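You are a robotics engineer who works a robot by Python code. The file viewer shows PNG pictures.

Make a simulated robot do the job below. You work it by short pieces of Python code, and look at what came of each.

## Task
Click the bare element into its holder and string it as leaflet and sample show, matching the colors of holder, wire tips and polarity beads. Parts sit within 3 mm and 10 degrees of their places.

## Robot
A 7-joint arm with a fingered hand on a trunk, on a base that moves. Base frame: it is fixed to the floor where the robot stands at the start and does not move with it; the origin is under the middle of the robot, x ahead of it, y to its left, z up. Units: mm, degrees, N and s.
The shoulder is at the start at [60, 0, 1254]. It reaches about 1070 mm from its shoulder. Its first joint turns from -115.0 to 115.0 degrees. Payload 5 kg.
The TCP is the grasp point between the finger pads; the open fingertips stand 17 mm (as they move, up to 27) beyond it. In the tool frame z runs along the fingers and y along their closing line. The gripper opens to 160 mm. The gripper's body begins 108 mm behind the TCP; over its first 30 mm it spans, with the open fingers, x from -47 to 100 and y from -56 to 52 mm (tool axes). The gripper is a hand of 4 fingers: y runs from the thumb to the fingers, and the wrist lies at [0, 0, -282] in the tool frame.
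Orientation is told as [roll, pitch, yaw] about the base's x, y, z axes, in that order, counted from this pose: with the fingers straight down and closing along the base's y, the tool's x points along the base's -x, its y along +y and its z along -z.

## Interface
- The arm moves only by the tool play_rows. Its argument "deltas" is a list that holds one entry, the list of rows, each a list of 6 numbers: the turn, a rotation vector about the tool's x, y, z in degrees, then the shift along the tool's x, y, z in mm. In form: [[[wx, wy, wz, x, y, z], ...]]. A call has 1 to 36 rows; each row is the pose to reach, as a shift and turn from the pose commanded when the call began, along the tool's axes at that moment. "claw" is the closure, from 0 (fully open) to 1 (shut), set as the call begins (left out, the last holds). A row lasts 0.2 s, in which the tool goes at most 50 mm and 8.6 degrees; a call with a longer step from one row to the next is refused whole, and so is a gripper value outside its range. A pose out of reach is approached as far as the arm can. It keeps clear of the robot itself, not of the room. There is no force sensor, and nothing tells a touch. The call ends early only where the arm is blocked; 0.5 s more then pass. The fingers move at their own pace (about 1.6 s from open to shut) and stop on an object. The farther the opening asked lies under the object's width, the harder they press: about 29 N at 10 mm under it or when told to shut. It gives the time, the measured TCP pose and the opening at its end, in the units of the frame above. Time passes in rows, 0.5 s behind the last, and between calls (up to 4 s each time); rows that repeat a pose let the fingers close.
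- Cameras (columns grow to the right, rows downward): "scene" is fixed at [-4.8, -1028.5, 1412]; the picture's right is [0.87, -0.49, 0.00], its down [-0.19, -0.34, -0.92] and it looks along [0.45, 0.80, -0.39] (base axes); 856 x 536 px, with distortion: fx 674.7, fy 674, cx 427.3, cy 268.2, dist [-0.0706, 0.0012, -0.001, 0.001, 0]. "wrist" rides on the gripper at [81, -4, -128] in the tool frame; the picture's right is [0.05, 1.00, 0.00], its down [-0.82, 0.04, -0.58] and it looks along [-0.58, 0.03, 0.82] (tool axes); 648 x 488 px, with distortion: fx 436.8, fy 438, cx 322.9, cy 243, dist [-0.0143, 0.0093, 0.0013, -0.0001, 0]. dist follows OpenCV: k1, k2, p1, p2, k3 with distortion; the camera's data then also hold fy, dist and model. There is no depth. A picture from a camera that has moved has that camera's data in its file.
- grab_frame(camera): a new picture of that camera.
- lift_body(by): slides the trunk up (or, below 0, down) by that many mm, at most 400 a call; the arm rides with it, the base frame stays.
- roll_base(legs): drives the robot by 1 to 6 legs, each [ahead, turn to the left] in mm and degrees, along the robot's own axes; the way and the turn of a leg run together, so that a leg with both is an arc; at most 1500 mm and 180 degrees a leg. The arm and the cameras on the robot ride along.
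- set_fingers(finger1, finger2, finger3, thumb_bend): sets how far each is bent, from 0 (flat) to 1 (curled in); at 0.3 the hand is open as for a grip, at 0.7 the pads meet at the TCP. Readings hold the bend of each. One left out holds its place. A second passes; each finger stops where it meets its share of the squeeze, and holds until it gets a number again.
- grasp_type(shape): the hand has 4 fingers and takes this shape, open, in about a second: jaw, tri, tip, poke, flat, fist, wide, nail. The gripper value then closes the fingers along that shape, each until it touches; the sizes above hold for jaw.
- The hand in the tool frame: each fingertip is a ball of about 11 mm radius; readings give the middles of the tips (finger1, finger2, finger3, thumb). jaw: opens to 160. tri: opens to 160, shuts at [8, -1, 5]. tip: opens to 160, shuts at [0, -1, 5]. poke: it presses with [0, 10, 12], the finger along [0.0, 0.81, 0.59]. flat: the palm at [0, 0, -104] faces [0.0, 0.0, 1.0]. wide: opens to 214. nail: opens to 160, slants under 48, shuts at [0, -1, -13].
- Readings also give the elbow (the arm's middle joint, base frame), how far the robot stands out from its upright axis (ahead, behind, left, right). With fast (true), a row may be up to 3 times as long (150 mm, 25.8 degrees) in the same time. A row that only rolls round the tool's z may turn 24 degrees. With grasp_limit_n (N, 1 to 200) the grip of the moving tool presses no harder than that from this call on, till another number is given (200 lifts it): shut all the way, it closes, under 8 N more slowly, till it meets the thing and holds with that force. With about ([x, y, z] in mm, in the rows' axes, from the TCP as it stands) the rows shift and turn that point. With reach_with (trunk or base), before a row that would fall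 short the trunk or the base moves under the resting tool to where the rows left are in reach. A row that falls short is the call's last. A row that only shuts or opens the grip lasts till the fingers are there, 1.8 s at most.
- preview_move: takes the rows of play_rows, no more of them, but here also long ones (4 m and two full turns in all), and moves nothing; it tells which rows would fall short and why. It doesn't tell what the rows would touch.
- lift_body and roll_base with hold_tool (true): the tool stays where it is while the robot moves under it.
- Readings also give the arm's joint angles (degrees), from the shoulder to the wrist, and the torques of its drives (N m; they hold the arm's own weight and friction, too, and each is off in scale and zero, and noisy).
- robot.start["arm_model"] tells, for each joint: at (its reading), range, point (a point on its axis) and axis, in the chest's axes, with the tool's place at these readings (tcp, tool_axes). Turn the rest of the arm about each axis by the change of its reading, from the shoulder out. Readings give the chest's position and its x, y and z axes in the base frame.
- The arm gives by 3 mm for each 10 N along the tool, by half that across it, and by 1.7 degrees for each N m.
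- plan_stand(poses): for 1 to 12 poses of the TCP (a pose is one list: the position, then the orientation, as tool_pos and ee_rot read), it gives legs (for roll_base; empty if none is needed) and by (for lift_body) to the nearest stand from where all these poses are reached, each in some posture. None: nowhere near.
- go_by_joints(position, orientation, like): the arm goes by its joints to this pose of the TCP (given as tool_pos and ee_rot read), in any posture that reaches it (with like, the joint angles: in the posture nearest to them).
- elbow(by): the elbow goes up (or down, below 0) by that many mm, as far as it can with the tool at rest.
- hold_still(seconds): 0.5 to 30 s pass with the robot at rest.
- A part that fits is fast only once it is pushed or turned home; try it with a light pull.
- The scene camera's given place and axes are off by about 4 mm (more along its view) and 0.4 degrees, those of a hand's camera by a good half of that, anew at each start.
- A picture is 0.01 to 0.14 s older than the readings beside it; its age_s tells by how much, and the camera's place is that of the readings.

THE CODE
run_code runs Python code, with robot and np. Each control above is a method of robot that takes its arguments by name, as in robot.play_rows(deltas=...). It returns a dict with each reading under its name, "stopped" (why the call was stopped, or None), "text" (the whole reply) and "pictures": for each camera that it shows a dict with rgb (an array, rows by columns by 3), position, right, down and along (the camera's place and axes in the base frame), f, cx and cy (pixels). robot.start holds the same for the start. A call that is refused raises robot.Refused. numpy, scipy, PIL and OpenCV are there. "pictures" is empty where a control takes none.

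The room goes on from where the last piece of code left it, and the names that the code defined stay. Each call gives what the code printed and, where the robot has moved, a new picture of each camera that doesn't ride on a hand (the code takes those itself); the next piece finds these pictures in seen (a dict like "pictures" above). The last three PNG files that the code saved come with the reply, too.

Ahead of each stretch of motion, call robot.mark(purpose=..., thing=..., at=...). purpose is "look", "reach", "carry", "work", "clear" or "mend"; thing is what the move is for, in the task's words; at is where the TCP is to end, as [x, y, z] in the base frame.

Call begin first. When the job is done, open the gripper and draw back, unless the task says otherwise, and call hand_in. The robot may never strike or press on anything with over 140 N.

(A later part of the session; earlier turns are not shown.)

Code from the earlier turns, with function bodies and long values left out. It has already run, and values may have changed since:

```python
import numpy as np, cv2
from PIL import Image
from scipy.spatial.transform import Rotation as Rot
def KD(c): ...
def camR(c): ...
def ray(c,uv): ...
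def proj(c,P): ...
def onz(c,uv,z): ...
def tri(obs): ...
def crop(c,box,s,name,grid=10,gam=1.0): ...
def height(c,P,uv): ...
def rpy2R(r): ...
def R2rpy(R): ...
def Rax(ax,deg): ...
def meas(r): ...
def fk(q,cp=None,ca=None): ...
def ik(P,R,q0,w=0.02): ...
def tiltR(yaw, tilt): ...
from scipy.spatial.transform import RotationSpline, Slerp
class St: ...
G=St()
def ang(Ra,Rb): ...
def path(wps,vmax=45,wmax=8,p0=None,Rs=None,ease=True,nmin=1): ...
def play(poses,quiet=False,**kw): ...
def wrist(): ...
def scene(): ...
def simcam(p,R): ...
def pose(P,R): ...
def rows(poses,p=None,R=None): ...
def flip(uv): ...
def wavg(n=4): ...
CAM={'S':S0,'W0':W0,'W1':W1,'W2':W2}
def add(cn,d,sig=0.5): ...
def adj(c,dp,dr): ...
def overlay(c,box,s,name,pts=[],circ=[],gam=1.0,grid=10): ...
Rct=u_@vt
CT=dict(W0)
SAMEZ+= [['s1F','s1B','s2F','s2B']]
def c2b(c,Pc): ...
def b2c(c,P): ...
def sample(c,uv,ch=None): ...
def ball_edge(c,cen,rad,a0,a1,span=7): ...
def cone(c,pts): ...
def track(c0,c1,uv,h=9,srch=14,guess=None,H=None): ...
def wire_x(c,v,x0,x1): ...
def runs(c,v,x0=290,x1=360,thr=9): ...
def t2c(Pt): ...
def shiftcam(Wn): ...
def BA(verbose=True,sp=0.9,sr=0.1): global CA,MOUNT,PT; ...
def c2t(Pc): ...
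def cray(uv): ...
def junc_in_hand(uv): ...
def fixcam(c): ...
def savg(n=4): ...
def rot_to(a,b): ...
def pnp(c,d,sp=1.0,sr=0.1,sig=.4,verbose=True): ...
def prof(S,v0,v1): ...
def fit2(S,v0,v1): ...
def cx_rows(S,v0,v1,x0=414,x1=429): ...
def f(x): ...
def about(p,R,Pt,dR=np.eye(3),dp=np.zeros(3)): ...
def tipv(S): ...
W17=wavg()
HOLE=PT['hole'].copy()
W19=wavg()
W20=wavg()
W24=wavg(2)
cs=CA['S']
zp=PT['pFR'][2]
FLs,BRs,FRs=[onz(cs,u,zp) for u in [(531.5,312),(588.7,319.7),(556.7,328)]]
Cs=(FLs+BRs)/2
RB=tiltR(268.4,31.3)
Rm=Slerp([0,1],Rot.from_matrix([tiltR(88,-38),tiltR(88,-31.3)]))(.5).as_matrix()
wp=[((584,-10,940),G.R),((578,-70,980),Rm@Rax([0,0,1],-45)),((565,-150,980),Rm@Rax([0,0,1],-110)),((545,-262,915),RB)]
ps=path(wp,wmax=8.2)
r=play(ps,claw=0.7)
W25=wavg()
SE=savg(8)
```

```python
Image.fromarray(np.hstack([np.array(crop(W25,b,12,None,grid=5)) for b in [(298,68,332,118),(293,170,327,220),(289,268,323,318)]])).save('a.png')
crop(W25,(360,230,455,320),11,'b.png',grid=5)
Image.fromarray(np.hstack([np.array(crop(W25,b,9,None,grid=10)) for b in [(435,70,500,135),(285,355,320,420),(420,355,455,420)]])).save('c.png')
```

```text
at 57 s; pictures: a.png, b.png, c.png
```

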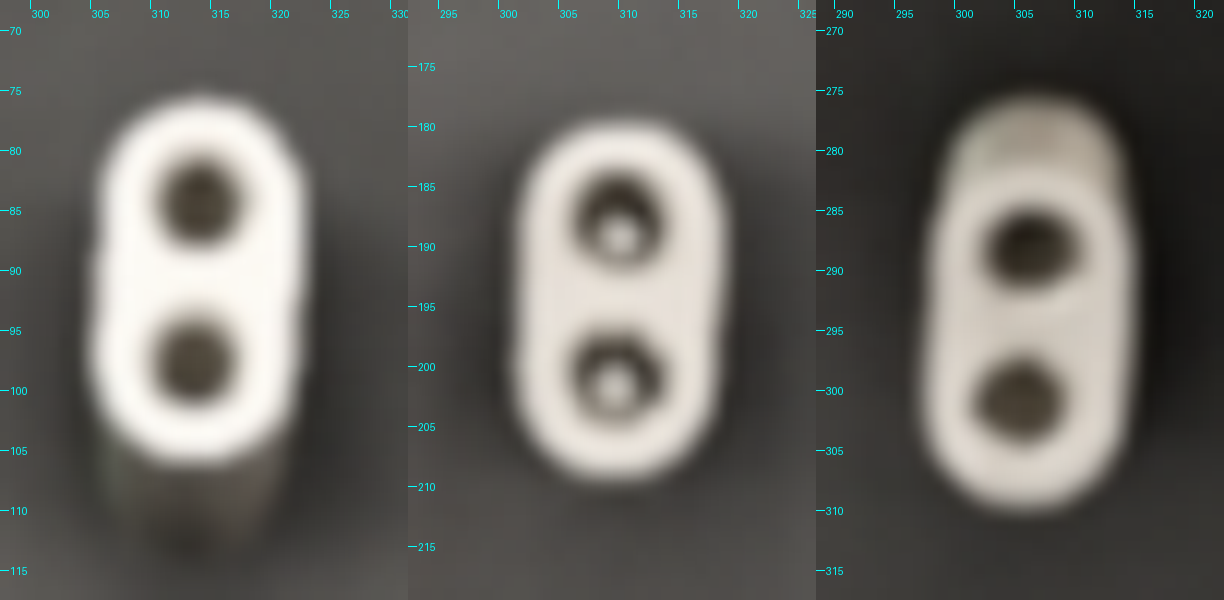

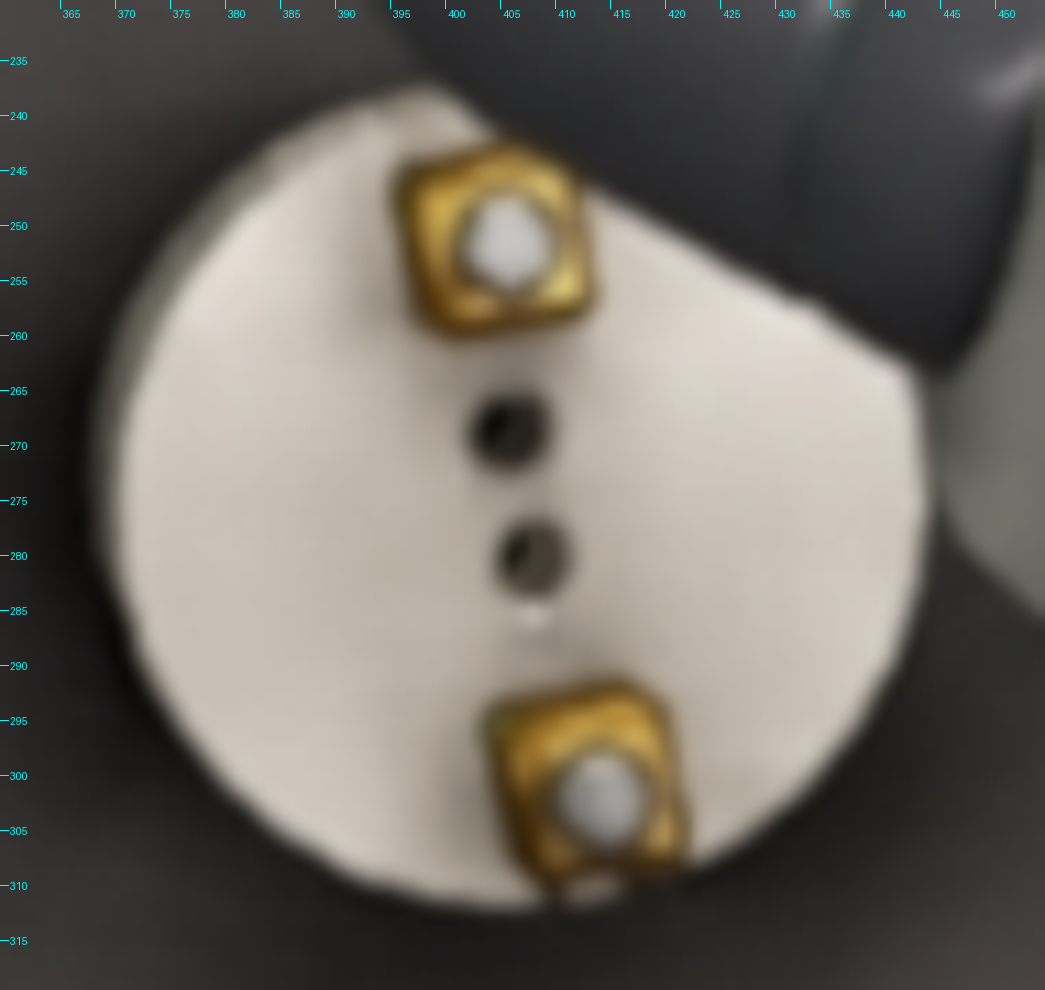

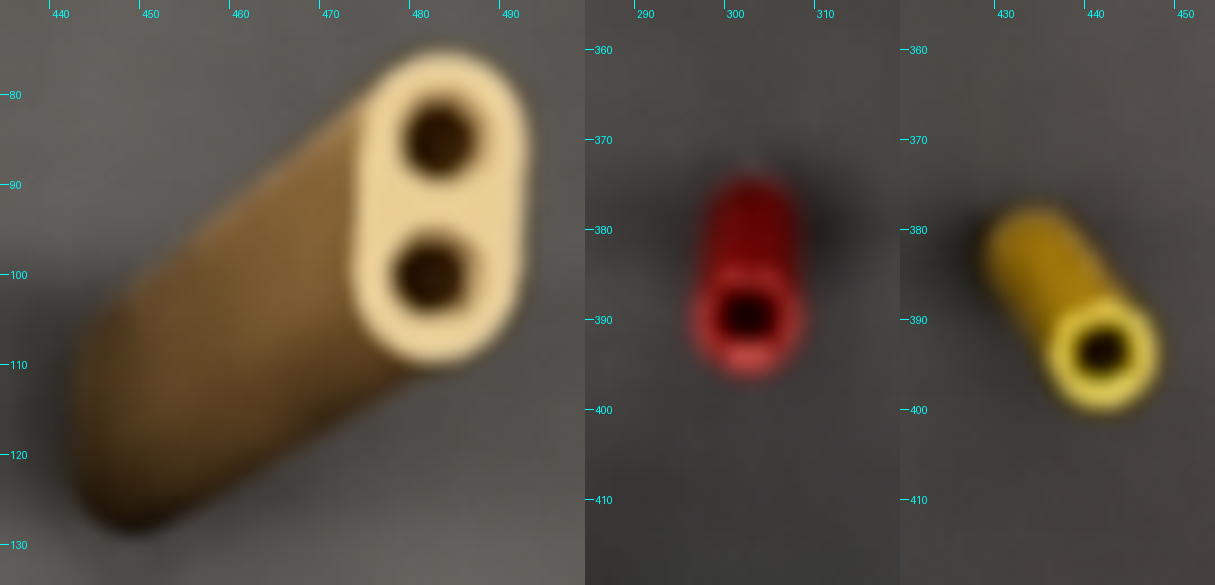

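```python
CAM['W25']=W25
add('W25',{'w2top':(313.9,91),'w3top':(309.9,194.4),'w4top':(306,294.6),'disc':(406.8,274.6),'redtop':(302.6,389.7),'yeltop':(442,393.7),'t2top':(483.2,92.5),'screwA':(241.5,428.5),'screwB':(490,435)},.4)
add('S',{'w2top':(466.4,357.2),'w3top':(483.8,371.7),'t2top':(508,332.5),'screwB':(594.3,405.3)},.6)
SAMEZ[4].append('screwB'); SAMEZ[5]+=['w2top','w3top']
BA(); HOLE=PT['hole'].copy(); c=CA['W25']
for k in ['hole','w1top','w2top','w3top','w4top','t2top','disc','redtop','yeltop','screwA','cornerA','pFR']: print(k,PT[k])
def yawof(c,a,b,z):
    d=onz(c,a,z)-onz(c,b,z); return round(np.degrees(np.arctan2(-d[0],d[1])),1),round(np.linalg.norm(d),2)
zt=PT['w3top'][2]
print(yawof(c,(314.2,84.3),(313.7,97.7),zt),yawof(c,(310,187.7),(309.7,201),zt),yawof(c,(306.4,288.2),(305.5,301),zt),yawof(c,(483.5,85),(482.7,100),PT['t2top'][2]),yawof(c,(405.7,251.5),(414,302),826),yawof(c,(405.8,268.7),(408,280.3),PT['disc'][2]))
print('bead',onz(c,(301.3,194),zt)-onz(c,(318.6,194),zt),onz(c,(310,179.4),zt)-onz(c,(310,209.5),zt),'disc d',onz(c,(370.3,275),819)-onz(c,(443.5,275),819),'pol',onz(c,(436,393.7),824)-onz(c,(448.3,393.7),824))
def base_z(c,top,uv):
    zs=np.arange(top[2]-60,top[2],.1); e=np.linalg.norm(proj(c,np.c_[np.full_like(zs,top[0]),np.full_like(zs,top[1]),zs])-uv,axis=1); return zs[e.argmin()],e.min()
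print(base_z(c,PT['t2top'],(449.6,115.3)),base_z(c,PT['yeltop'],(434.5,382.7)))
```

```text
mount [-0.99  0.37 -3.37  0.02 -0.03  0.06] cost 29.034605999946944
S [ 1.09 -4.71  0.92  0.29 -0.07  0.06] rms 0.27 []
W0 [-0.02  0.1   0.02  0.   -0.01  0.02] rms 0.21 []
W1 [ 0.81  0.99  0.26  0.01 -0.05 -0.04] rms 0.28 []
W2 [ 0.12  0.26  0.97 -0.01  0.02 -0.02] rms 0.25 []
W3 [ 1.19  0.02 -0.74 -0.04 -0.05  0.01] rms 0.22 []
W4 [-0.48  0.48  0.53  0.05  0.01  0.01] rms 0.13 []
W17 [-0.45 -0.85 -0.06 -0.   -0.02  0.04] rms 0.17 []
W11 [-1.4  -0.86 -0.36 -0.04  0.    0.05] rms 0.29 []
W25 [ 0.13  0.05 -0.63  0.02  0.01 -0.03] rms 0.04 []
hole [587.73  49.16 837.76]
w1top [ 542.48 -140.49  827.83]
w2top [ 540.48 -194.59  827.83]
w3top [ 538.96 -249.68  827.84]
w4top [ 537.41 -304.54  827.86]
t2top [ 621.39 -201.08  855.96]
disc [ 594.98 -294.17  819.41]
redtop [ 535.95 -359.62  824.61]
yeltop [ 616.04 -362.02  824.6 ]
screwA [ 498.97 -390.    809.52]
cornerA [ 492.51 -396.38  806.7 ]
pFR [542.39  -8.67 811.26]
(np.float64(-1.5), np.float64(7.05)) (np.float64(-0.7), np.float64(7.18)) (np.float64(-3.4), np.float64(7.13)) (np.float64(-1.1), np.float64(7.05)) (np.float64(10.9), np.float64(28.83)) (np.float64(12.2), np.float64(6.83))
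bead [-9.4  -0.13  0.  ] [-0.18 16.25  0.  ] disc d [-42.38  -0.37   0.  ] pol [-7.16  0.01  0.  ]
(np.float64(805.7594248731149), np.float64(0.36328927439171016)) (np.float64(808.6023907249787), np.float64(0.4117649701597503))
at 57 s; pictures: none, as the robot has not moved
```

```python
DC=np.array([1.2,-0.3,3.2])
CPb=np.array([0,-1.2,4.7]); PC=t2c(CPb); print('pinch px',proj(CT,[CPb+Rct@DC]))
def pinch_of(c): return c2b(c,PC)
off=pinch_of(CA['W25'])-(G.p+G.R@CPb); print('actual-cmd',off)
robot.mark(purpose='reach',thing='white bead',at=[540,-252,825])
RB=tiltR(268.6,31.3)
g=np.array([*PT['w3top'][:2],821.5])-off
ps=path([(g+[0,0,35]-RB@CPb,RB),(g-RB@CPb,RB)],vmax=26)
r=play(ps,claw=0.86,grasp_limit_n=5); print(r['fingertips'],r['bend'])
W26=wavg(); crop(W26,(0,0,648,488),2,'a.png',grid=50); crop(W26,(270,165,380,260),10,'b.png',grid=5)
```

```text
pinch px [[322.51 213.69]]
actual-cmd [-0.22 -0.28 -3.09]
t 58.6 pos [ 538.  -252.8  828.2] err [-2.32 -0.93 -0.41] rot err [0.01 0.26 0.16] w 20.5 q [79.4, 86.1, 60.6, 84.7, -67.8, 74.4, -34.6] stop None
[[30.1, 121.1, -11.4], [0.4, 20.6, 6.7], [-29.8, 121.4, -13.5], [0.4, -22.6, 3.6]] [0.03, 0.65, 0.03, 0.65]
at 59 s; pictures: scene, a.png, b.png
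```

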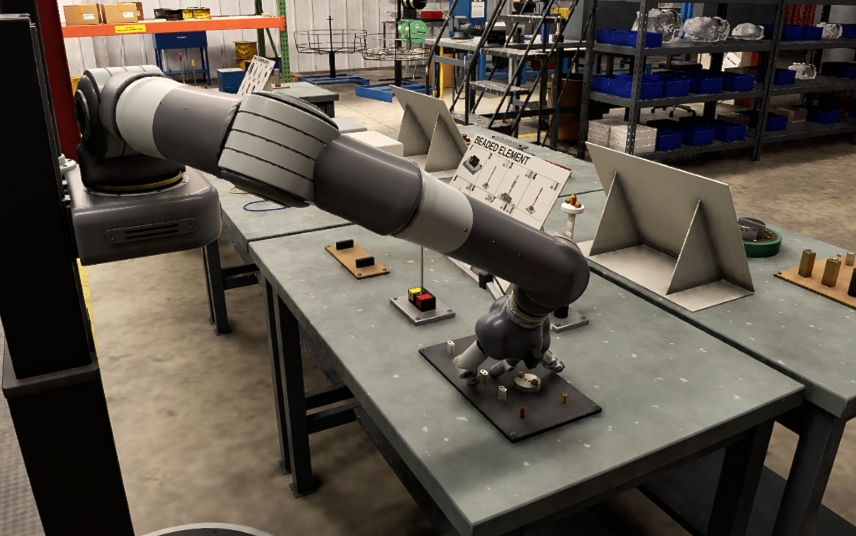

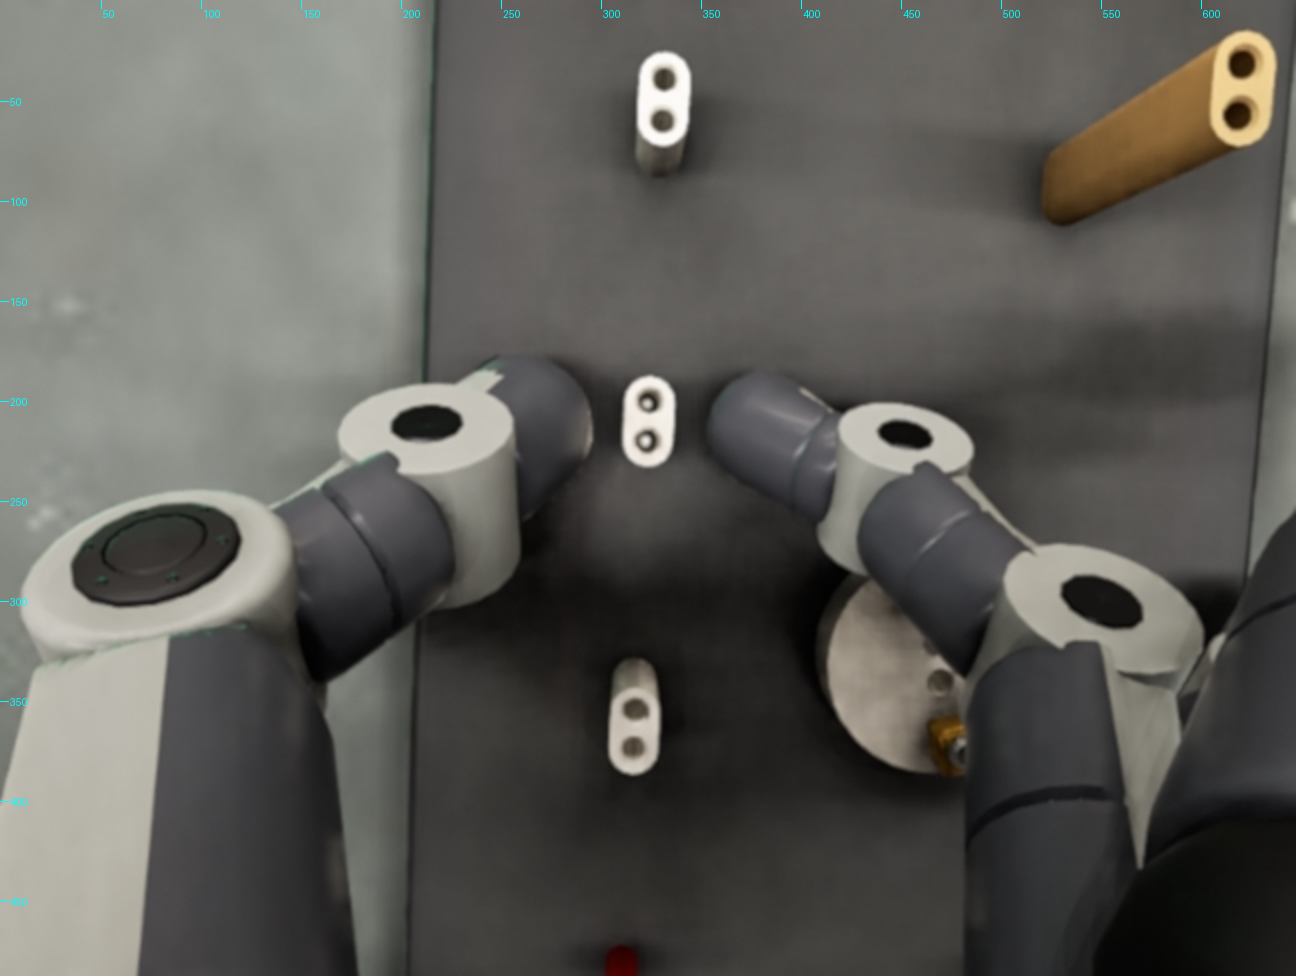

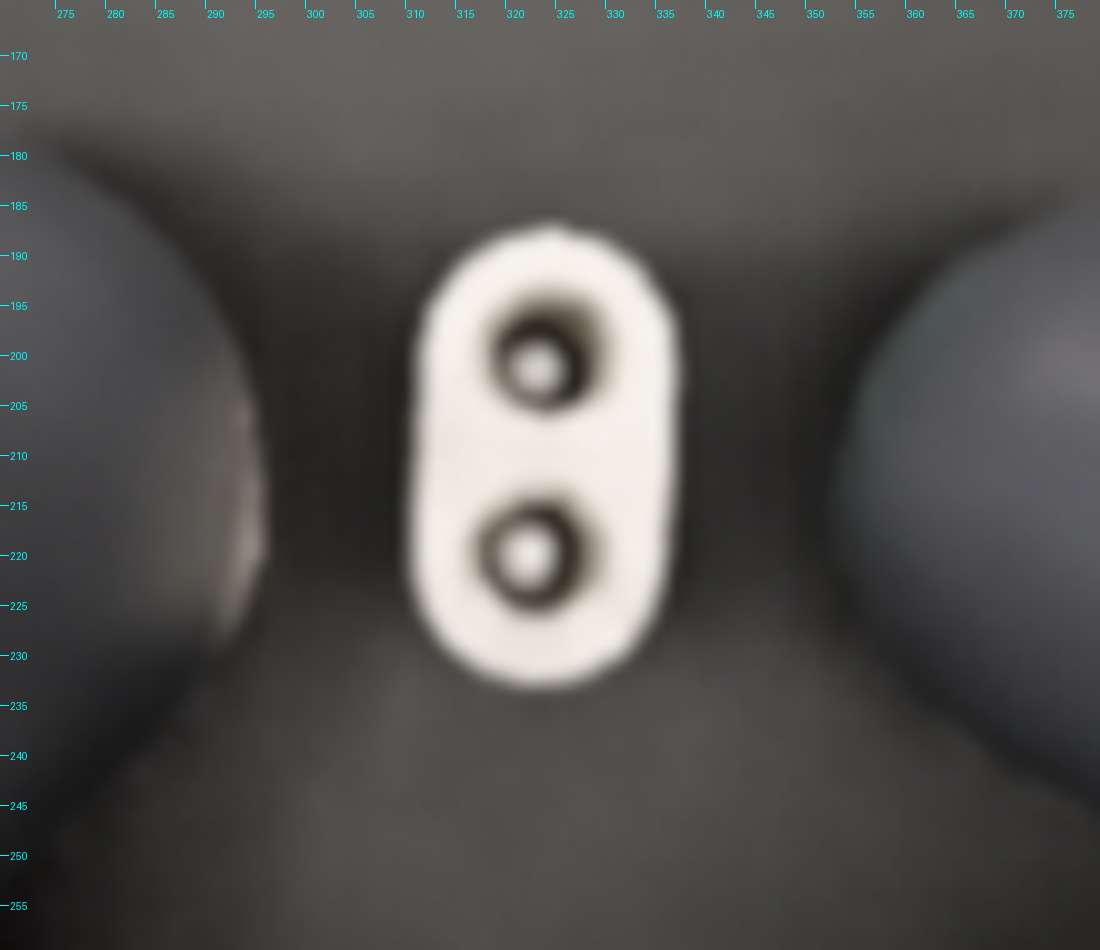

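```python
def blob(c,uv,rad,kind='bright',thr=.5):
    im=c['rgb'].astype(float); x0,y0=int(round(uv[0])),int(round(uv[1])); ry=int(rad[1]);rx=int(rad[0])
    a=im[y0-ry:y0+ry+1,x0-rx:x0+rx+1].mean(2); a=cv2.resize(a,None,fx=5,fy=5,interpolation=cv2.INTER_CUBIC)
    lo,hi=np.percentile(a,3),np.percentile(a,95); m=(a>lo+thr*(hi-lo)) if kind=='bright' else (a<lo+thr*(hi-lo))
    from scipy.ndimage import label,binary_fill_holes
    m=binary_fill_holes(m); l,n=label(m); k=l[l.shape[0]//2,l.shape[1]//2]
    if k==0: k=np.bincount(l[l>0]).argmax()
    ys,xs=np.nonzero(l==k); X=(xs+.5)/5-.5+x0-rx; Y=(ys+.5)/5-.5+y0-ry
    C=np.cov(X,Y); ev,V=np.linalg.eigh(C); d=V[:,1]*np.sign(V[1,1])
    return np.array([X.mean(),Y.mean()]),np.degrees(np.arctan2(d[0],d[1])),len(xs)/25
def holes(c,uvs,rad=8): return np.array([blob(c,u,(rad,rad),'dark',.6)[0] for u in uvs])
o26={'w2top':blob(W26,(331,48),(18,28),thr=.8)[0],'w3top':blob(W26,(324,210),(18,28))[0],'w4top':blob(W26,(317,365),(18,28),thr=.85)[0],'t2top':blob(W26,(621,44),(22,34),thr=.7)[0]}
print(o26, holes(W26,[(332,38),(331,60),(318,354),(317,373)]), blob(W26,(324,210),(18,28)))
CAM['W26']=W26; add('W26',o26,.5); BA(False); HOLE=PT['hole'].copy(); c=CA['W26']
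print({k:PT[k] for k in o26},'pinch',pinch_of(c),'cmd',G.p+G.R@CPb, proj(c,[PT[k] for k in o26]))
print('bead top in cam',b2c(c,PT['w3top']),'up in cam',camR(c)[2])
```

```text
{'w2top': array([331.43,  48.94]), 'w3top': array([323.92, 210.21]), 'w4top': array([316.71, 364.76]), 't2top': array([620.9 ,  43.53])} [[331.7   39.05]
 [330.83  59.94]
 [317.29 354.15]
 [316.17 373.32]] (array([323.92, 210.21]), np.float64(-2.71006455491368), 1026.76)
{'w2top': array([ 539.95, -194.92,  827.95]), 'w3top': array([ 538.51, -249.88,  827.96]), 'w4top': array([ 537.05, -304.75,  827.99]), 't2top': array([ 620.61, -201.42,  856.63])} pinch [ 538.16 -251.09  821.99] cmd [ 539.18 -249.4   824.59] [[331.55  48.84]
 [323.95 210.24]
 [316.62 364.67]
 [620.89  43.65]]
bead top in cam [  0.37 -11.4  152.32] up in cam [ 0.02  0.07 -1.  ]
at 59 s; pictures: none, as the robot has not moved
```

```python
r=robot.set_fingers(finger1=0,finger2=0.72,finger3=0,thumb_bend=0.72); print(r['fingertips'],r['bend'],r['grip_width'],r['time_s'])
W27=wavg()
Image.fromarray(np.hstack([np.array(crop(c,(290,175,355,250),9,None,grid=5)) for c in (W26,W27)])).save('a.png')
```

```text
[[30.2, 125.0, -15.8], [0.0, 14.9, 4.7], [-29.8, 125.5, -16.2], [0.0, -21.1, 3.6]] [0.01, 0.69, 0.01, 0.66] 135.8 59.9
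at 60 s; pictures: scene, a.png
```

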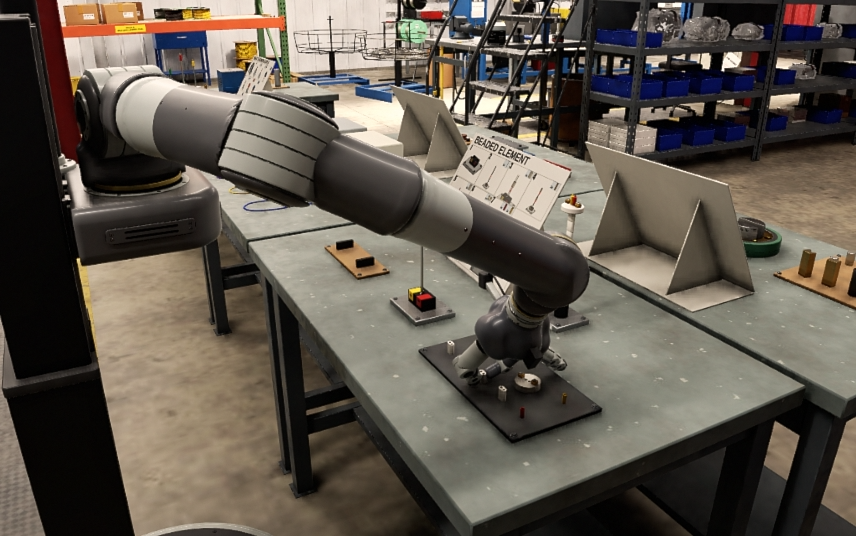

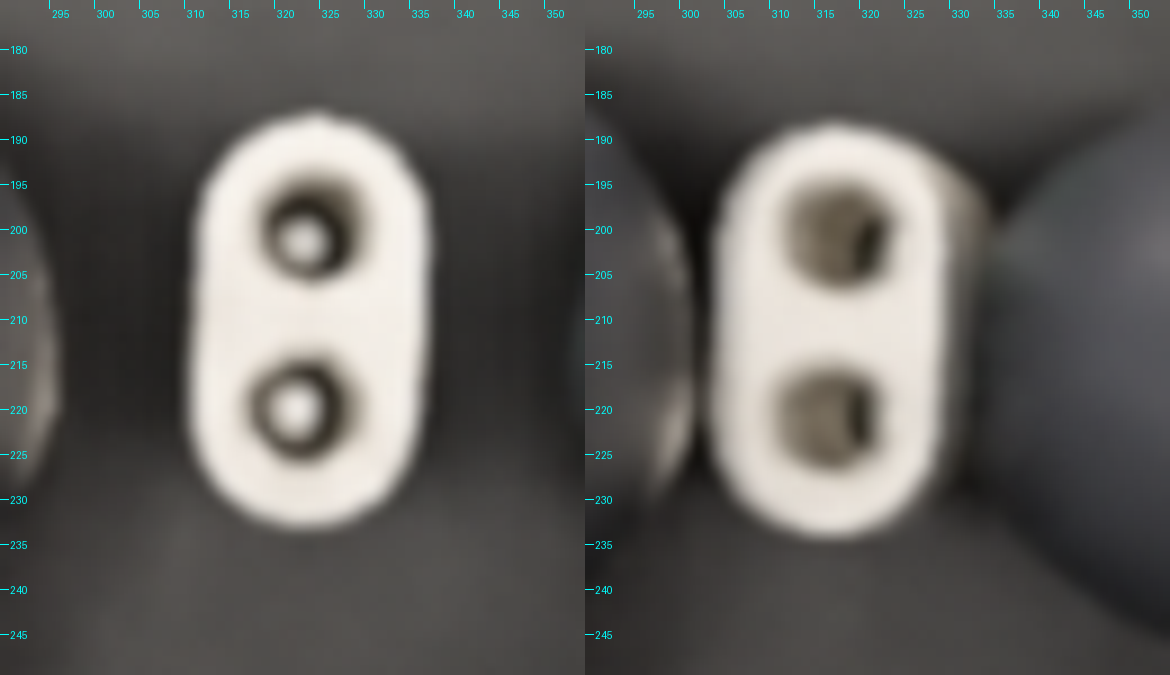

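```python
W28=wavg(2)
r=robot.hold_still(seconds=0.5); print(r['fingertips'],r['bend'],r['grip_width'],r['time_s'])
W29=wavg(2)
Image.fromarray(np.hstack([np.array(crop(c,(290,175,355,250),9,None,grid=5)) for c in (W28,W29)])).save('a.png')
```

```text
[[30.2, 125.0, -15.8], [-0.2, 10.2, 3.5], [-30.1, 125.7, -16.9], [0.0, -21.1, 3.6]] [0.01, 0.7, 0.0, 0.66] 135.6 60.5
at 61 s; pictures: scene, a.png
```

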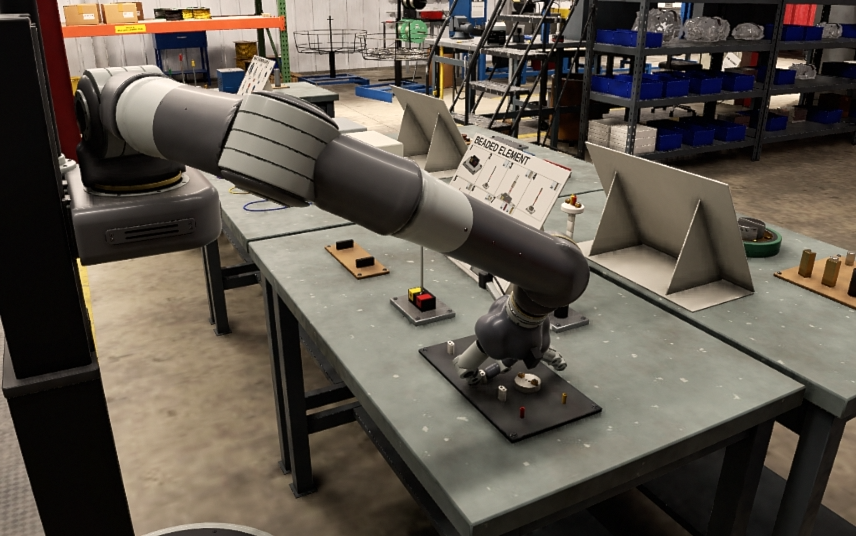

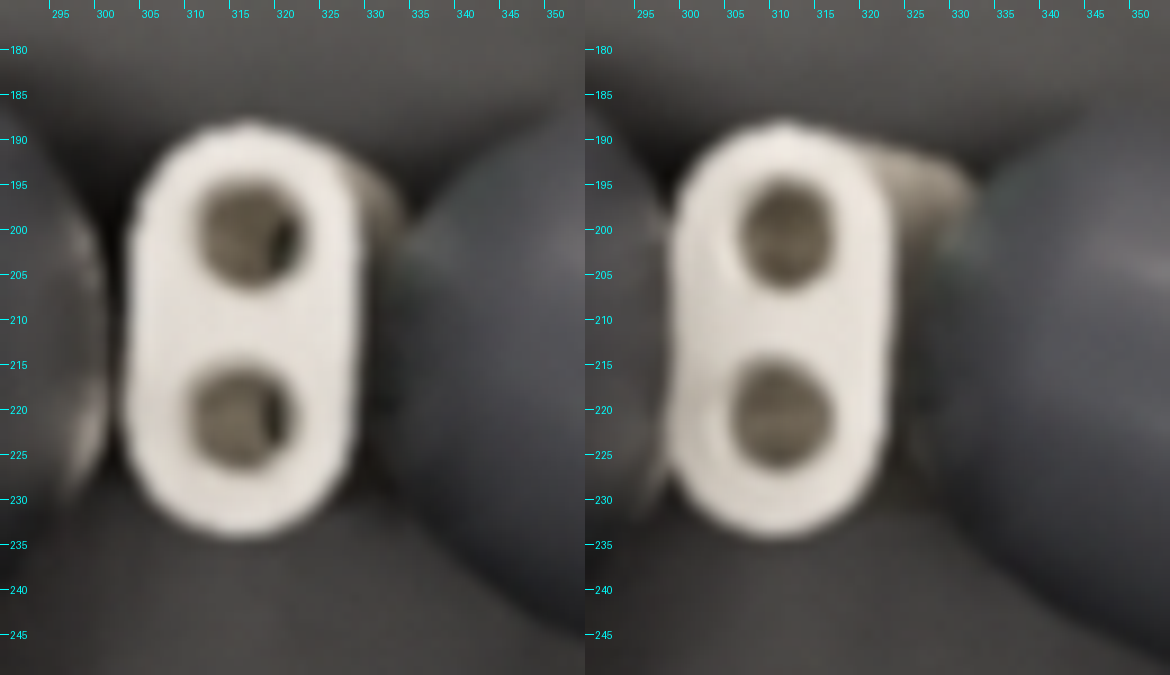

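```python
robot.mark(purpose='mend',thing='white bead',at=[540,-251,829])
r=play([(G.p+[0,1.0,0.3],G.R)]*2,claw=0.89); print(r['fingertips'],r['bend'])
W30=wavg(2)
Image.fromarray(np.hstack([np.array(crop(c,(290,175,355,250),9,None,grid=5)) for c in (W26,W30)])).save('a.png')
```

```text
t 61.5 pos [ 539.8 -250.5  829. ] err [-0.52  0.37  0.09] rot err [0.11 0.25 0.16] w 16.4 q [79.4, 86.1, 60.6, 84.9, -67.8, 74.2, -34.3] stop None
[[30.2, 125.0, -15.8], [0.6, 13.2, 5.1], [-29.7, 125.3, -16.3], [-0.1, -21.2, 3.8]] [0.01, 0.69, 0.01, 0.65]
at 61 s; pictures: scene, a.png
```

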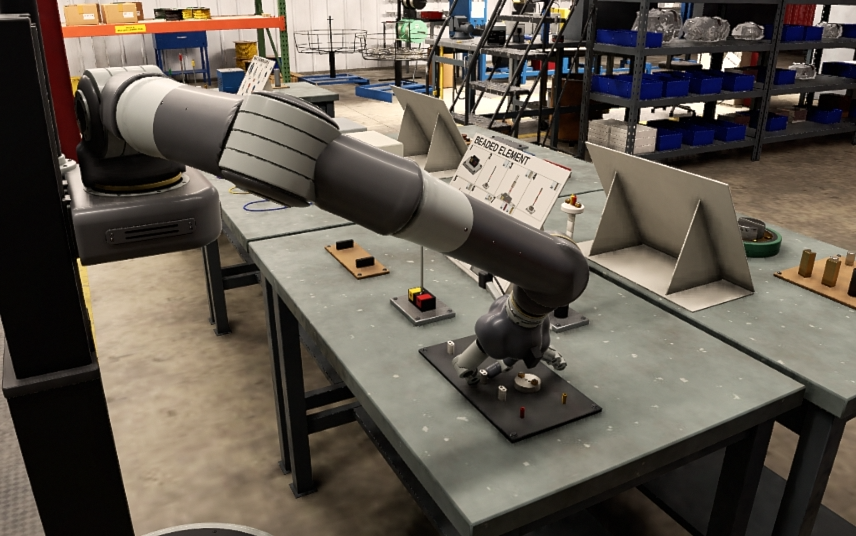

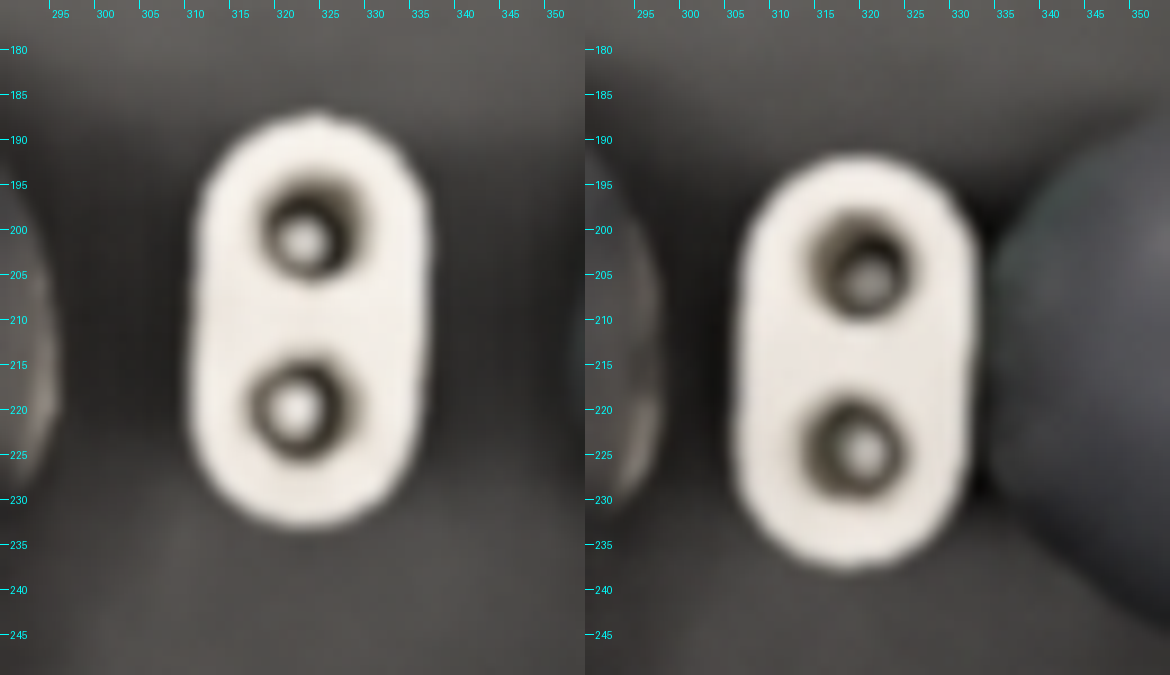

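```python
r=play([(G.p+[0,0,0.7],G.R)]*2,claw=0.85,grasp_limit_n=8); print(r['fingertips'],r['bend'],r['joint torques'])
W31=wavg(2)
Image.fromarray(np.hstack([np.array(crop(c,(280,175,370,250),7,None,grid=5)) for c in (W26,W31)])).save('a.png')
```

```text
t 62.5 pos [ 538.7 -249.9  829. ] err [-1.62  0.97 -0.61] rot err [0.1  0.17 0.2 ] w 24.9 q [79.5, 86.0, 60.7, 85.1, -67.7, 74.1, -34.1] stop None
[[29.4, 125.4, -15.3], [-0.1, 21.2, 6.2], [-29.8, 124.5, -15.8], [0.1, -24.5, 3.7]] [0.01, 0.65, 0.02, 0.63] [0.33, -16.4, 12.74, -1.85, 1.05, 0.6, 0.11]
at 63 s; pictures: scene, a.png
```

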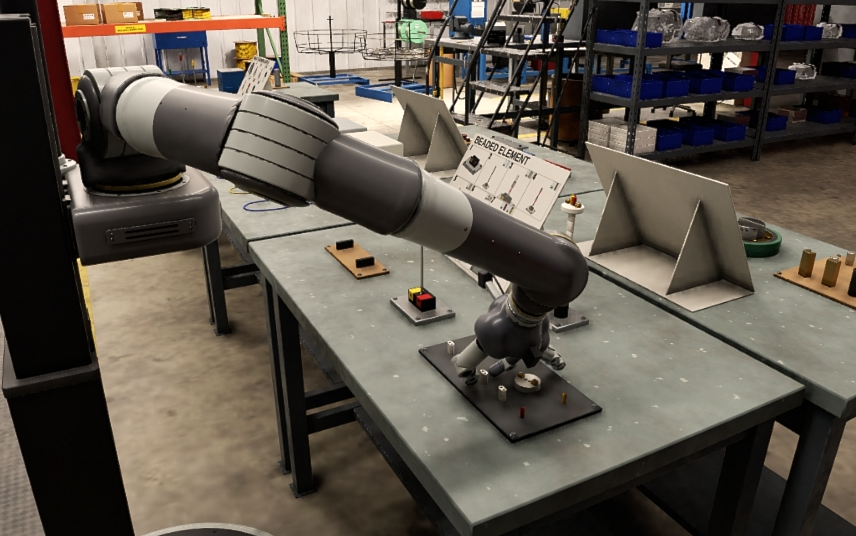

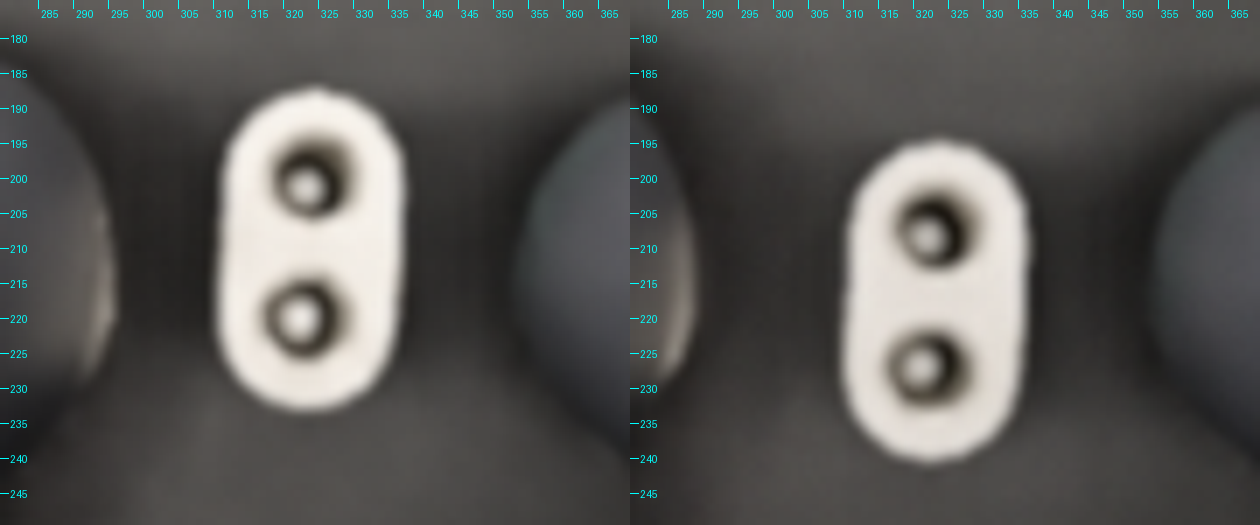

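```python
robot.mark(purpose='reach',thing='white bead',at=[540,-251,829])
r=play([(G.p+[0,-0.5,0],G.R)],claw=1.0,grasp_limit_n=6); print(r['fingertips'],r['bend'])
W32=wavg(2)
Image.fromarray(np.hstack([np.array(crop(c,(290,175,355,250),9,None,grid=5)) for c in (W31,W32)])).save('a.png')
```

```text
t 63.9 pos [ 539.7 -251.4  827.9] err [-0.62 -0.03 -1.71] rot err [0.1  0.17 0.2 ] w 7.4 q [79.4, 86.0, 60.6, 84.9, -67.7, 74.2, -34.3] stop None
[[29.6, 119.7, -10.4], [-0.1, 13.2, 5.5], [-29.7, 121.1, -11.4], [0.0, -14.8, 3.4]] [0.05, 0.69, 0.05, 0.68]
at 64 s; pictures: scene, a.png
```

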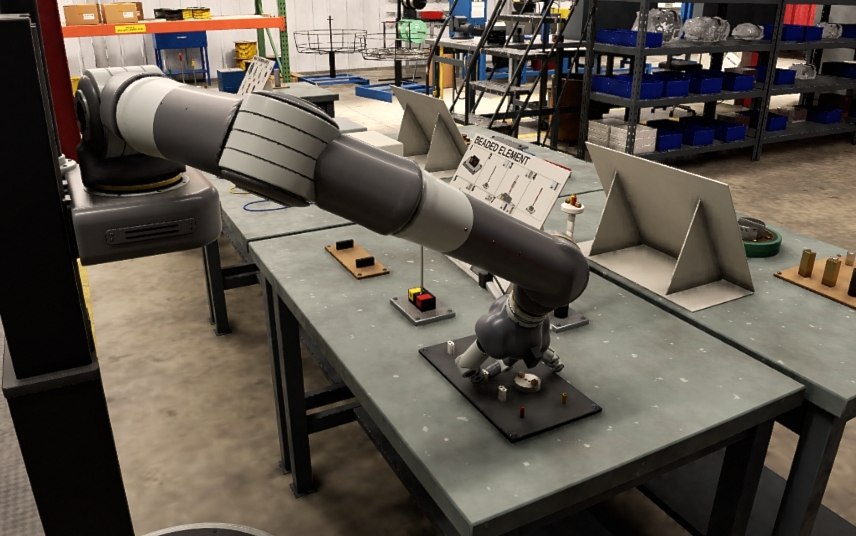

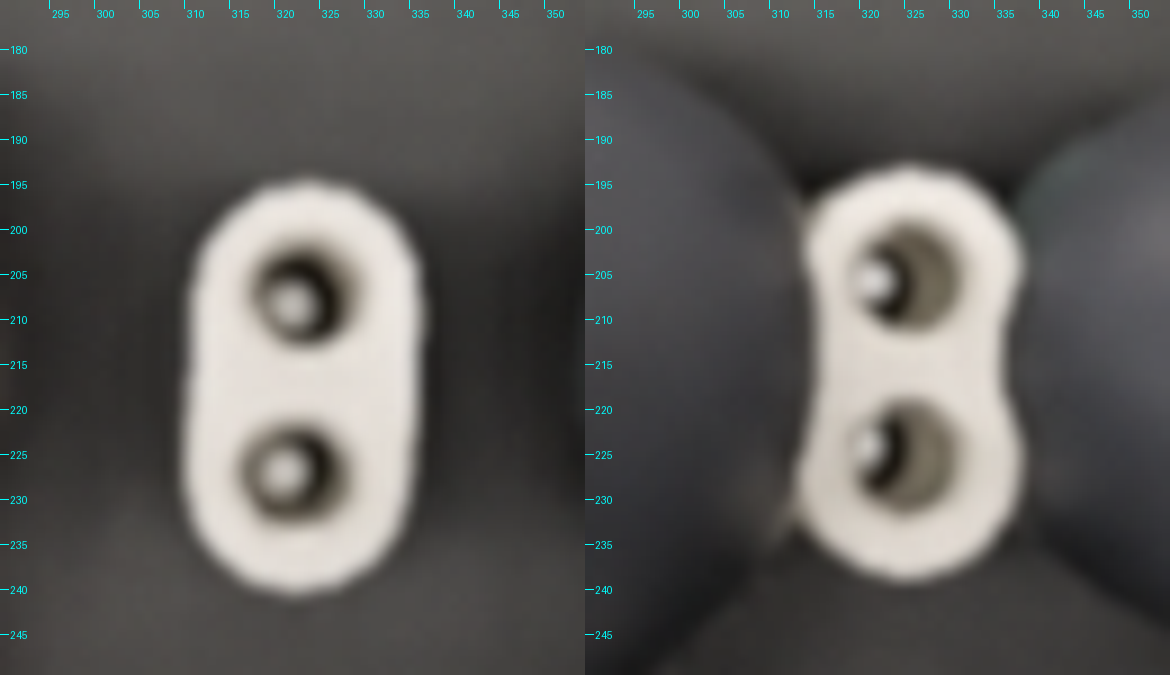

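```python
robot.mark(purpose='carry',thing='white bead',at=[588,45,1085])
TIP=HOLE+[0,0,222.9]
RT=Rax([0,1,0],-4)@tiltR(268.4,31.3)
hov=TIP+[0,-22,16+16]   # pinch: 16 mm over bead bottom, bottom 16 mm over the tips
ps=path([(G.p+[0,0,7],G.R),(G.p+[0,0,16],G.R)],vmax=8,ease=False)
ps+=path([(ps[-1][0]+[5,15,90],G.R),((575,-90,1085),RT),(hov-RT@CPb,RT)],p0=ps[-1][0],Rs=G.R,vmax=42)
print(len(ps),robot.preview_move(deltas=[rows(ps)])['text'])
r=play(ps); print(r['fingertips'],r['bend'])
W33=wavg(); crop(W33,(0,0,648,488),2,'a.png',grid=50); crop(W33,(270,110,380,260),7,'b.png',grid=10)
S18=savg(6); crop(S18,(390,140,470,220),12,'c.png')
```

```text
15 every row is in reach
fingertips at the last pose, as now bent (base frame): [[706.0, 41.0, 1129.0], [601.0, 28.0, 1091.0], [708.0, -10.0, 1098.0], [573.0, 27.0, 1091.0]]
t 68.0 pos [ 586.2   24.3 1094.3] err [-2.25 -0.46 -2.43] rot err [-0.03  0.41  0.02] w 5.3 q [71.9, 63.6, 84.7, 112.1, -57.9, 64.7, 7.3] stop None
[[29.6, 110.1, -4.1], [-0.1, 13.2, 5.5], [-30.1, 110.1, -3.8], [0.0, -14.8, 3.4]] [0.14, 0.69, 0.15, 0.69]
at 68 s; pictures: scene, a.png, b.png, c.png
```

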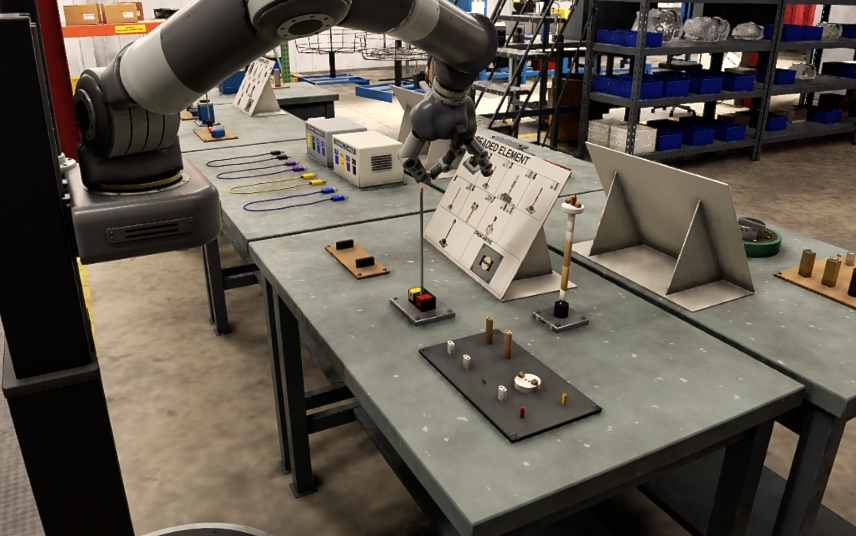

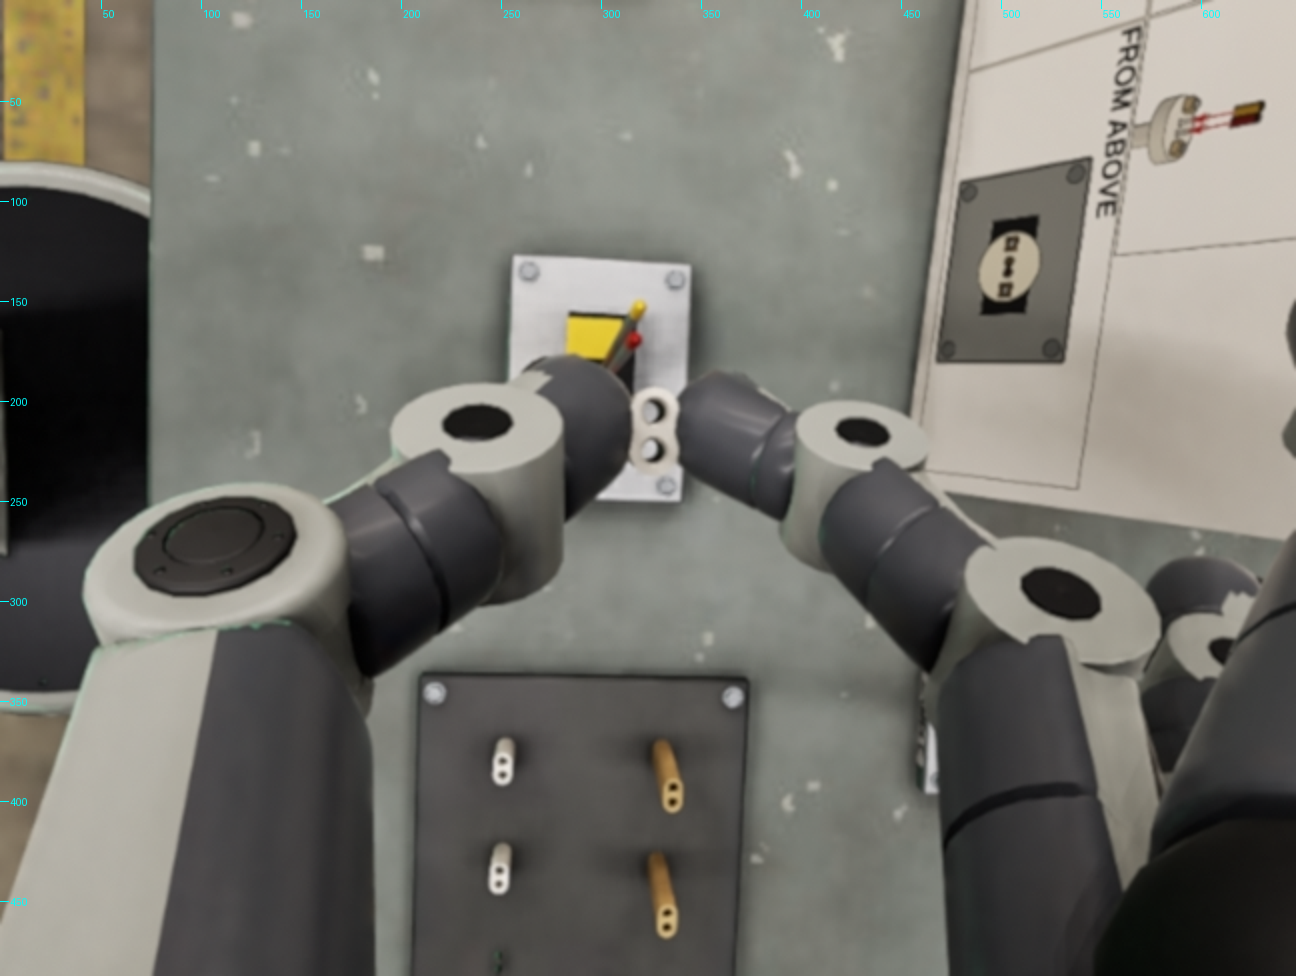

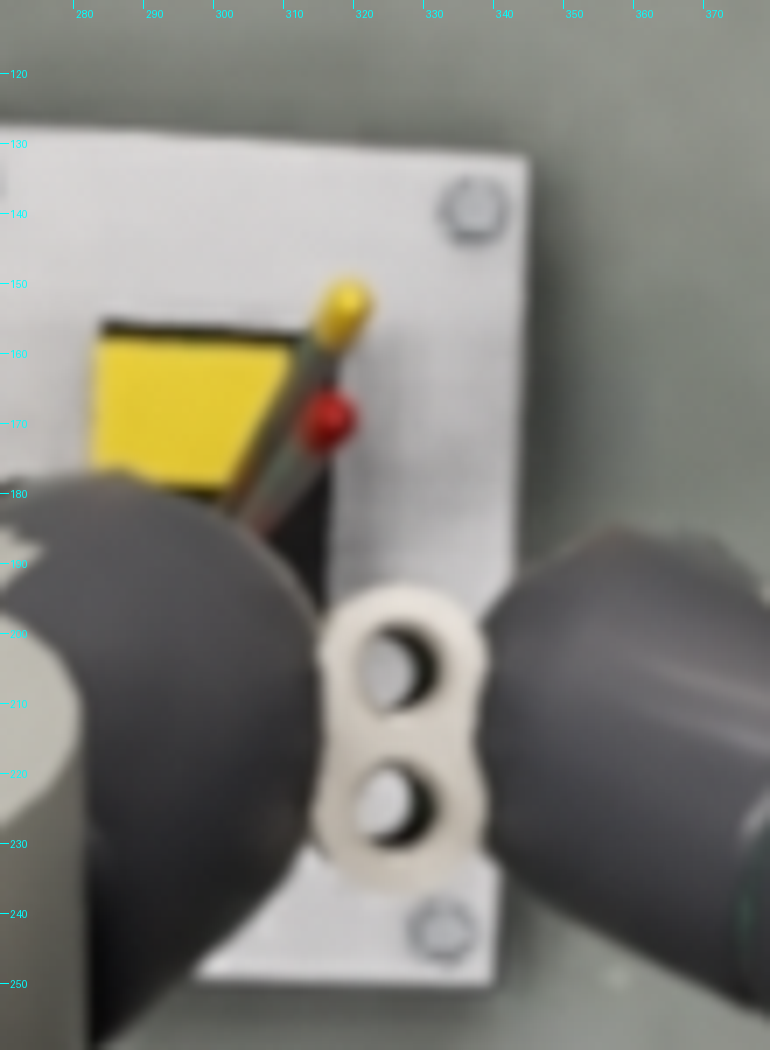

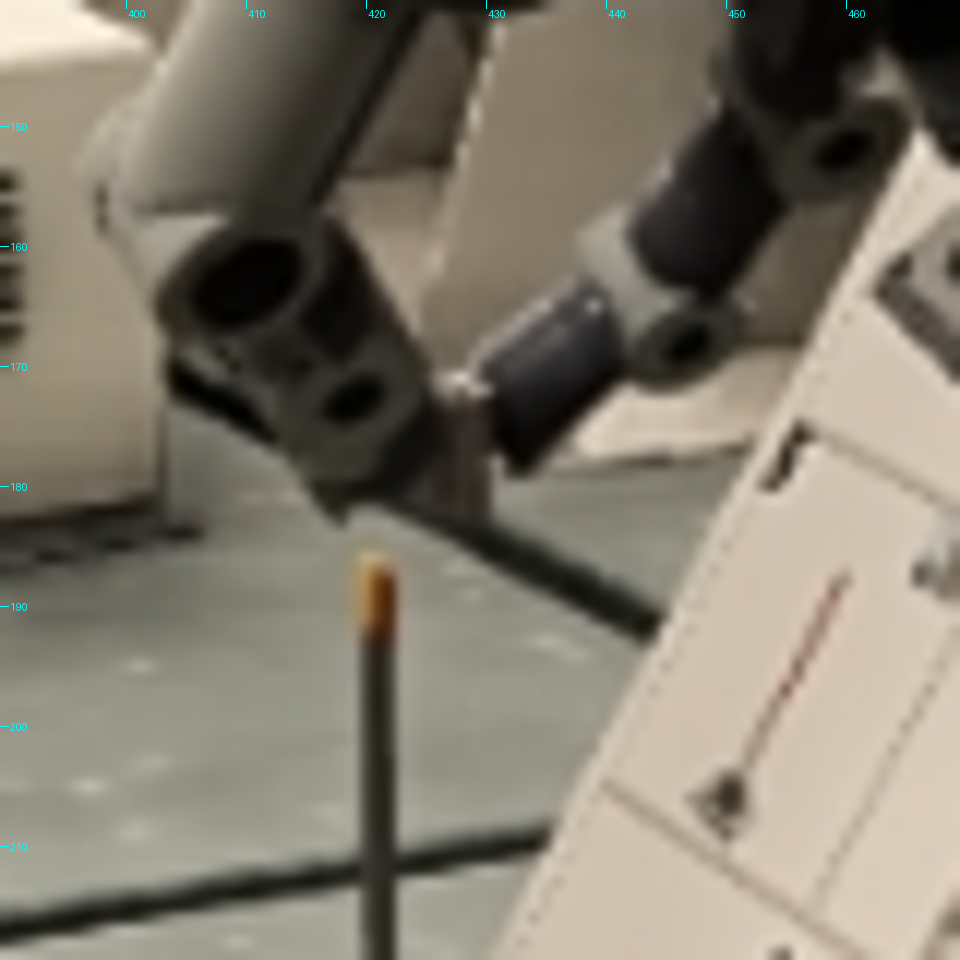

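```python
W33=wavg(8)
crop(W33,(295,140,345,240),11,'a.png',grid=5)
crop(W33,(245,115,355,260),7,'b.png',grid=10)
st=[]
for v in [150,175,300,400,480]:
    st.append(np.hstack([np.array(crop(c,(303,v-5,343,v+5),8,None,grid=5,gam=.7)) for c in (W17,W19,W20,W24)]))
Image.fromarray(np.vstack(st)).save('c.png')
```

```text
at 68 s; pictures: a.png, b.png, c.png
```

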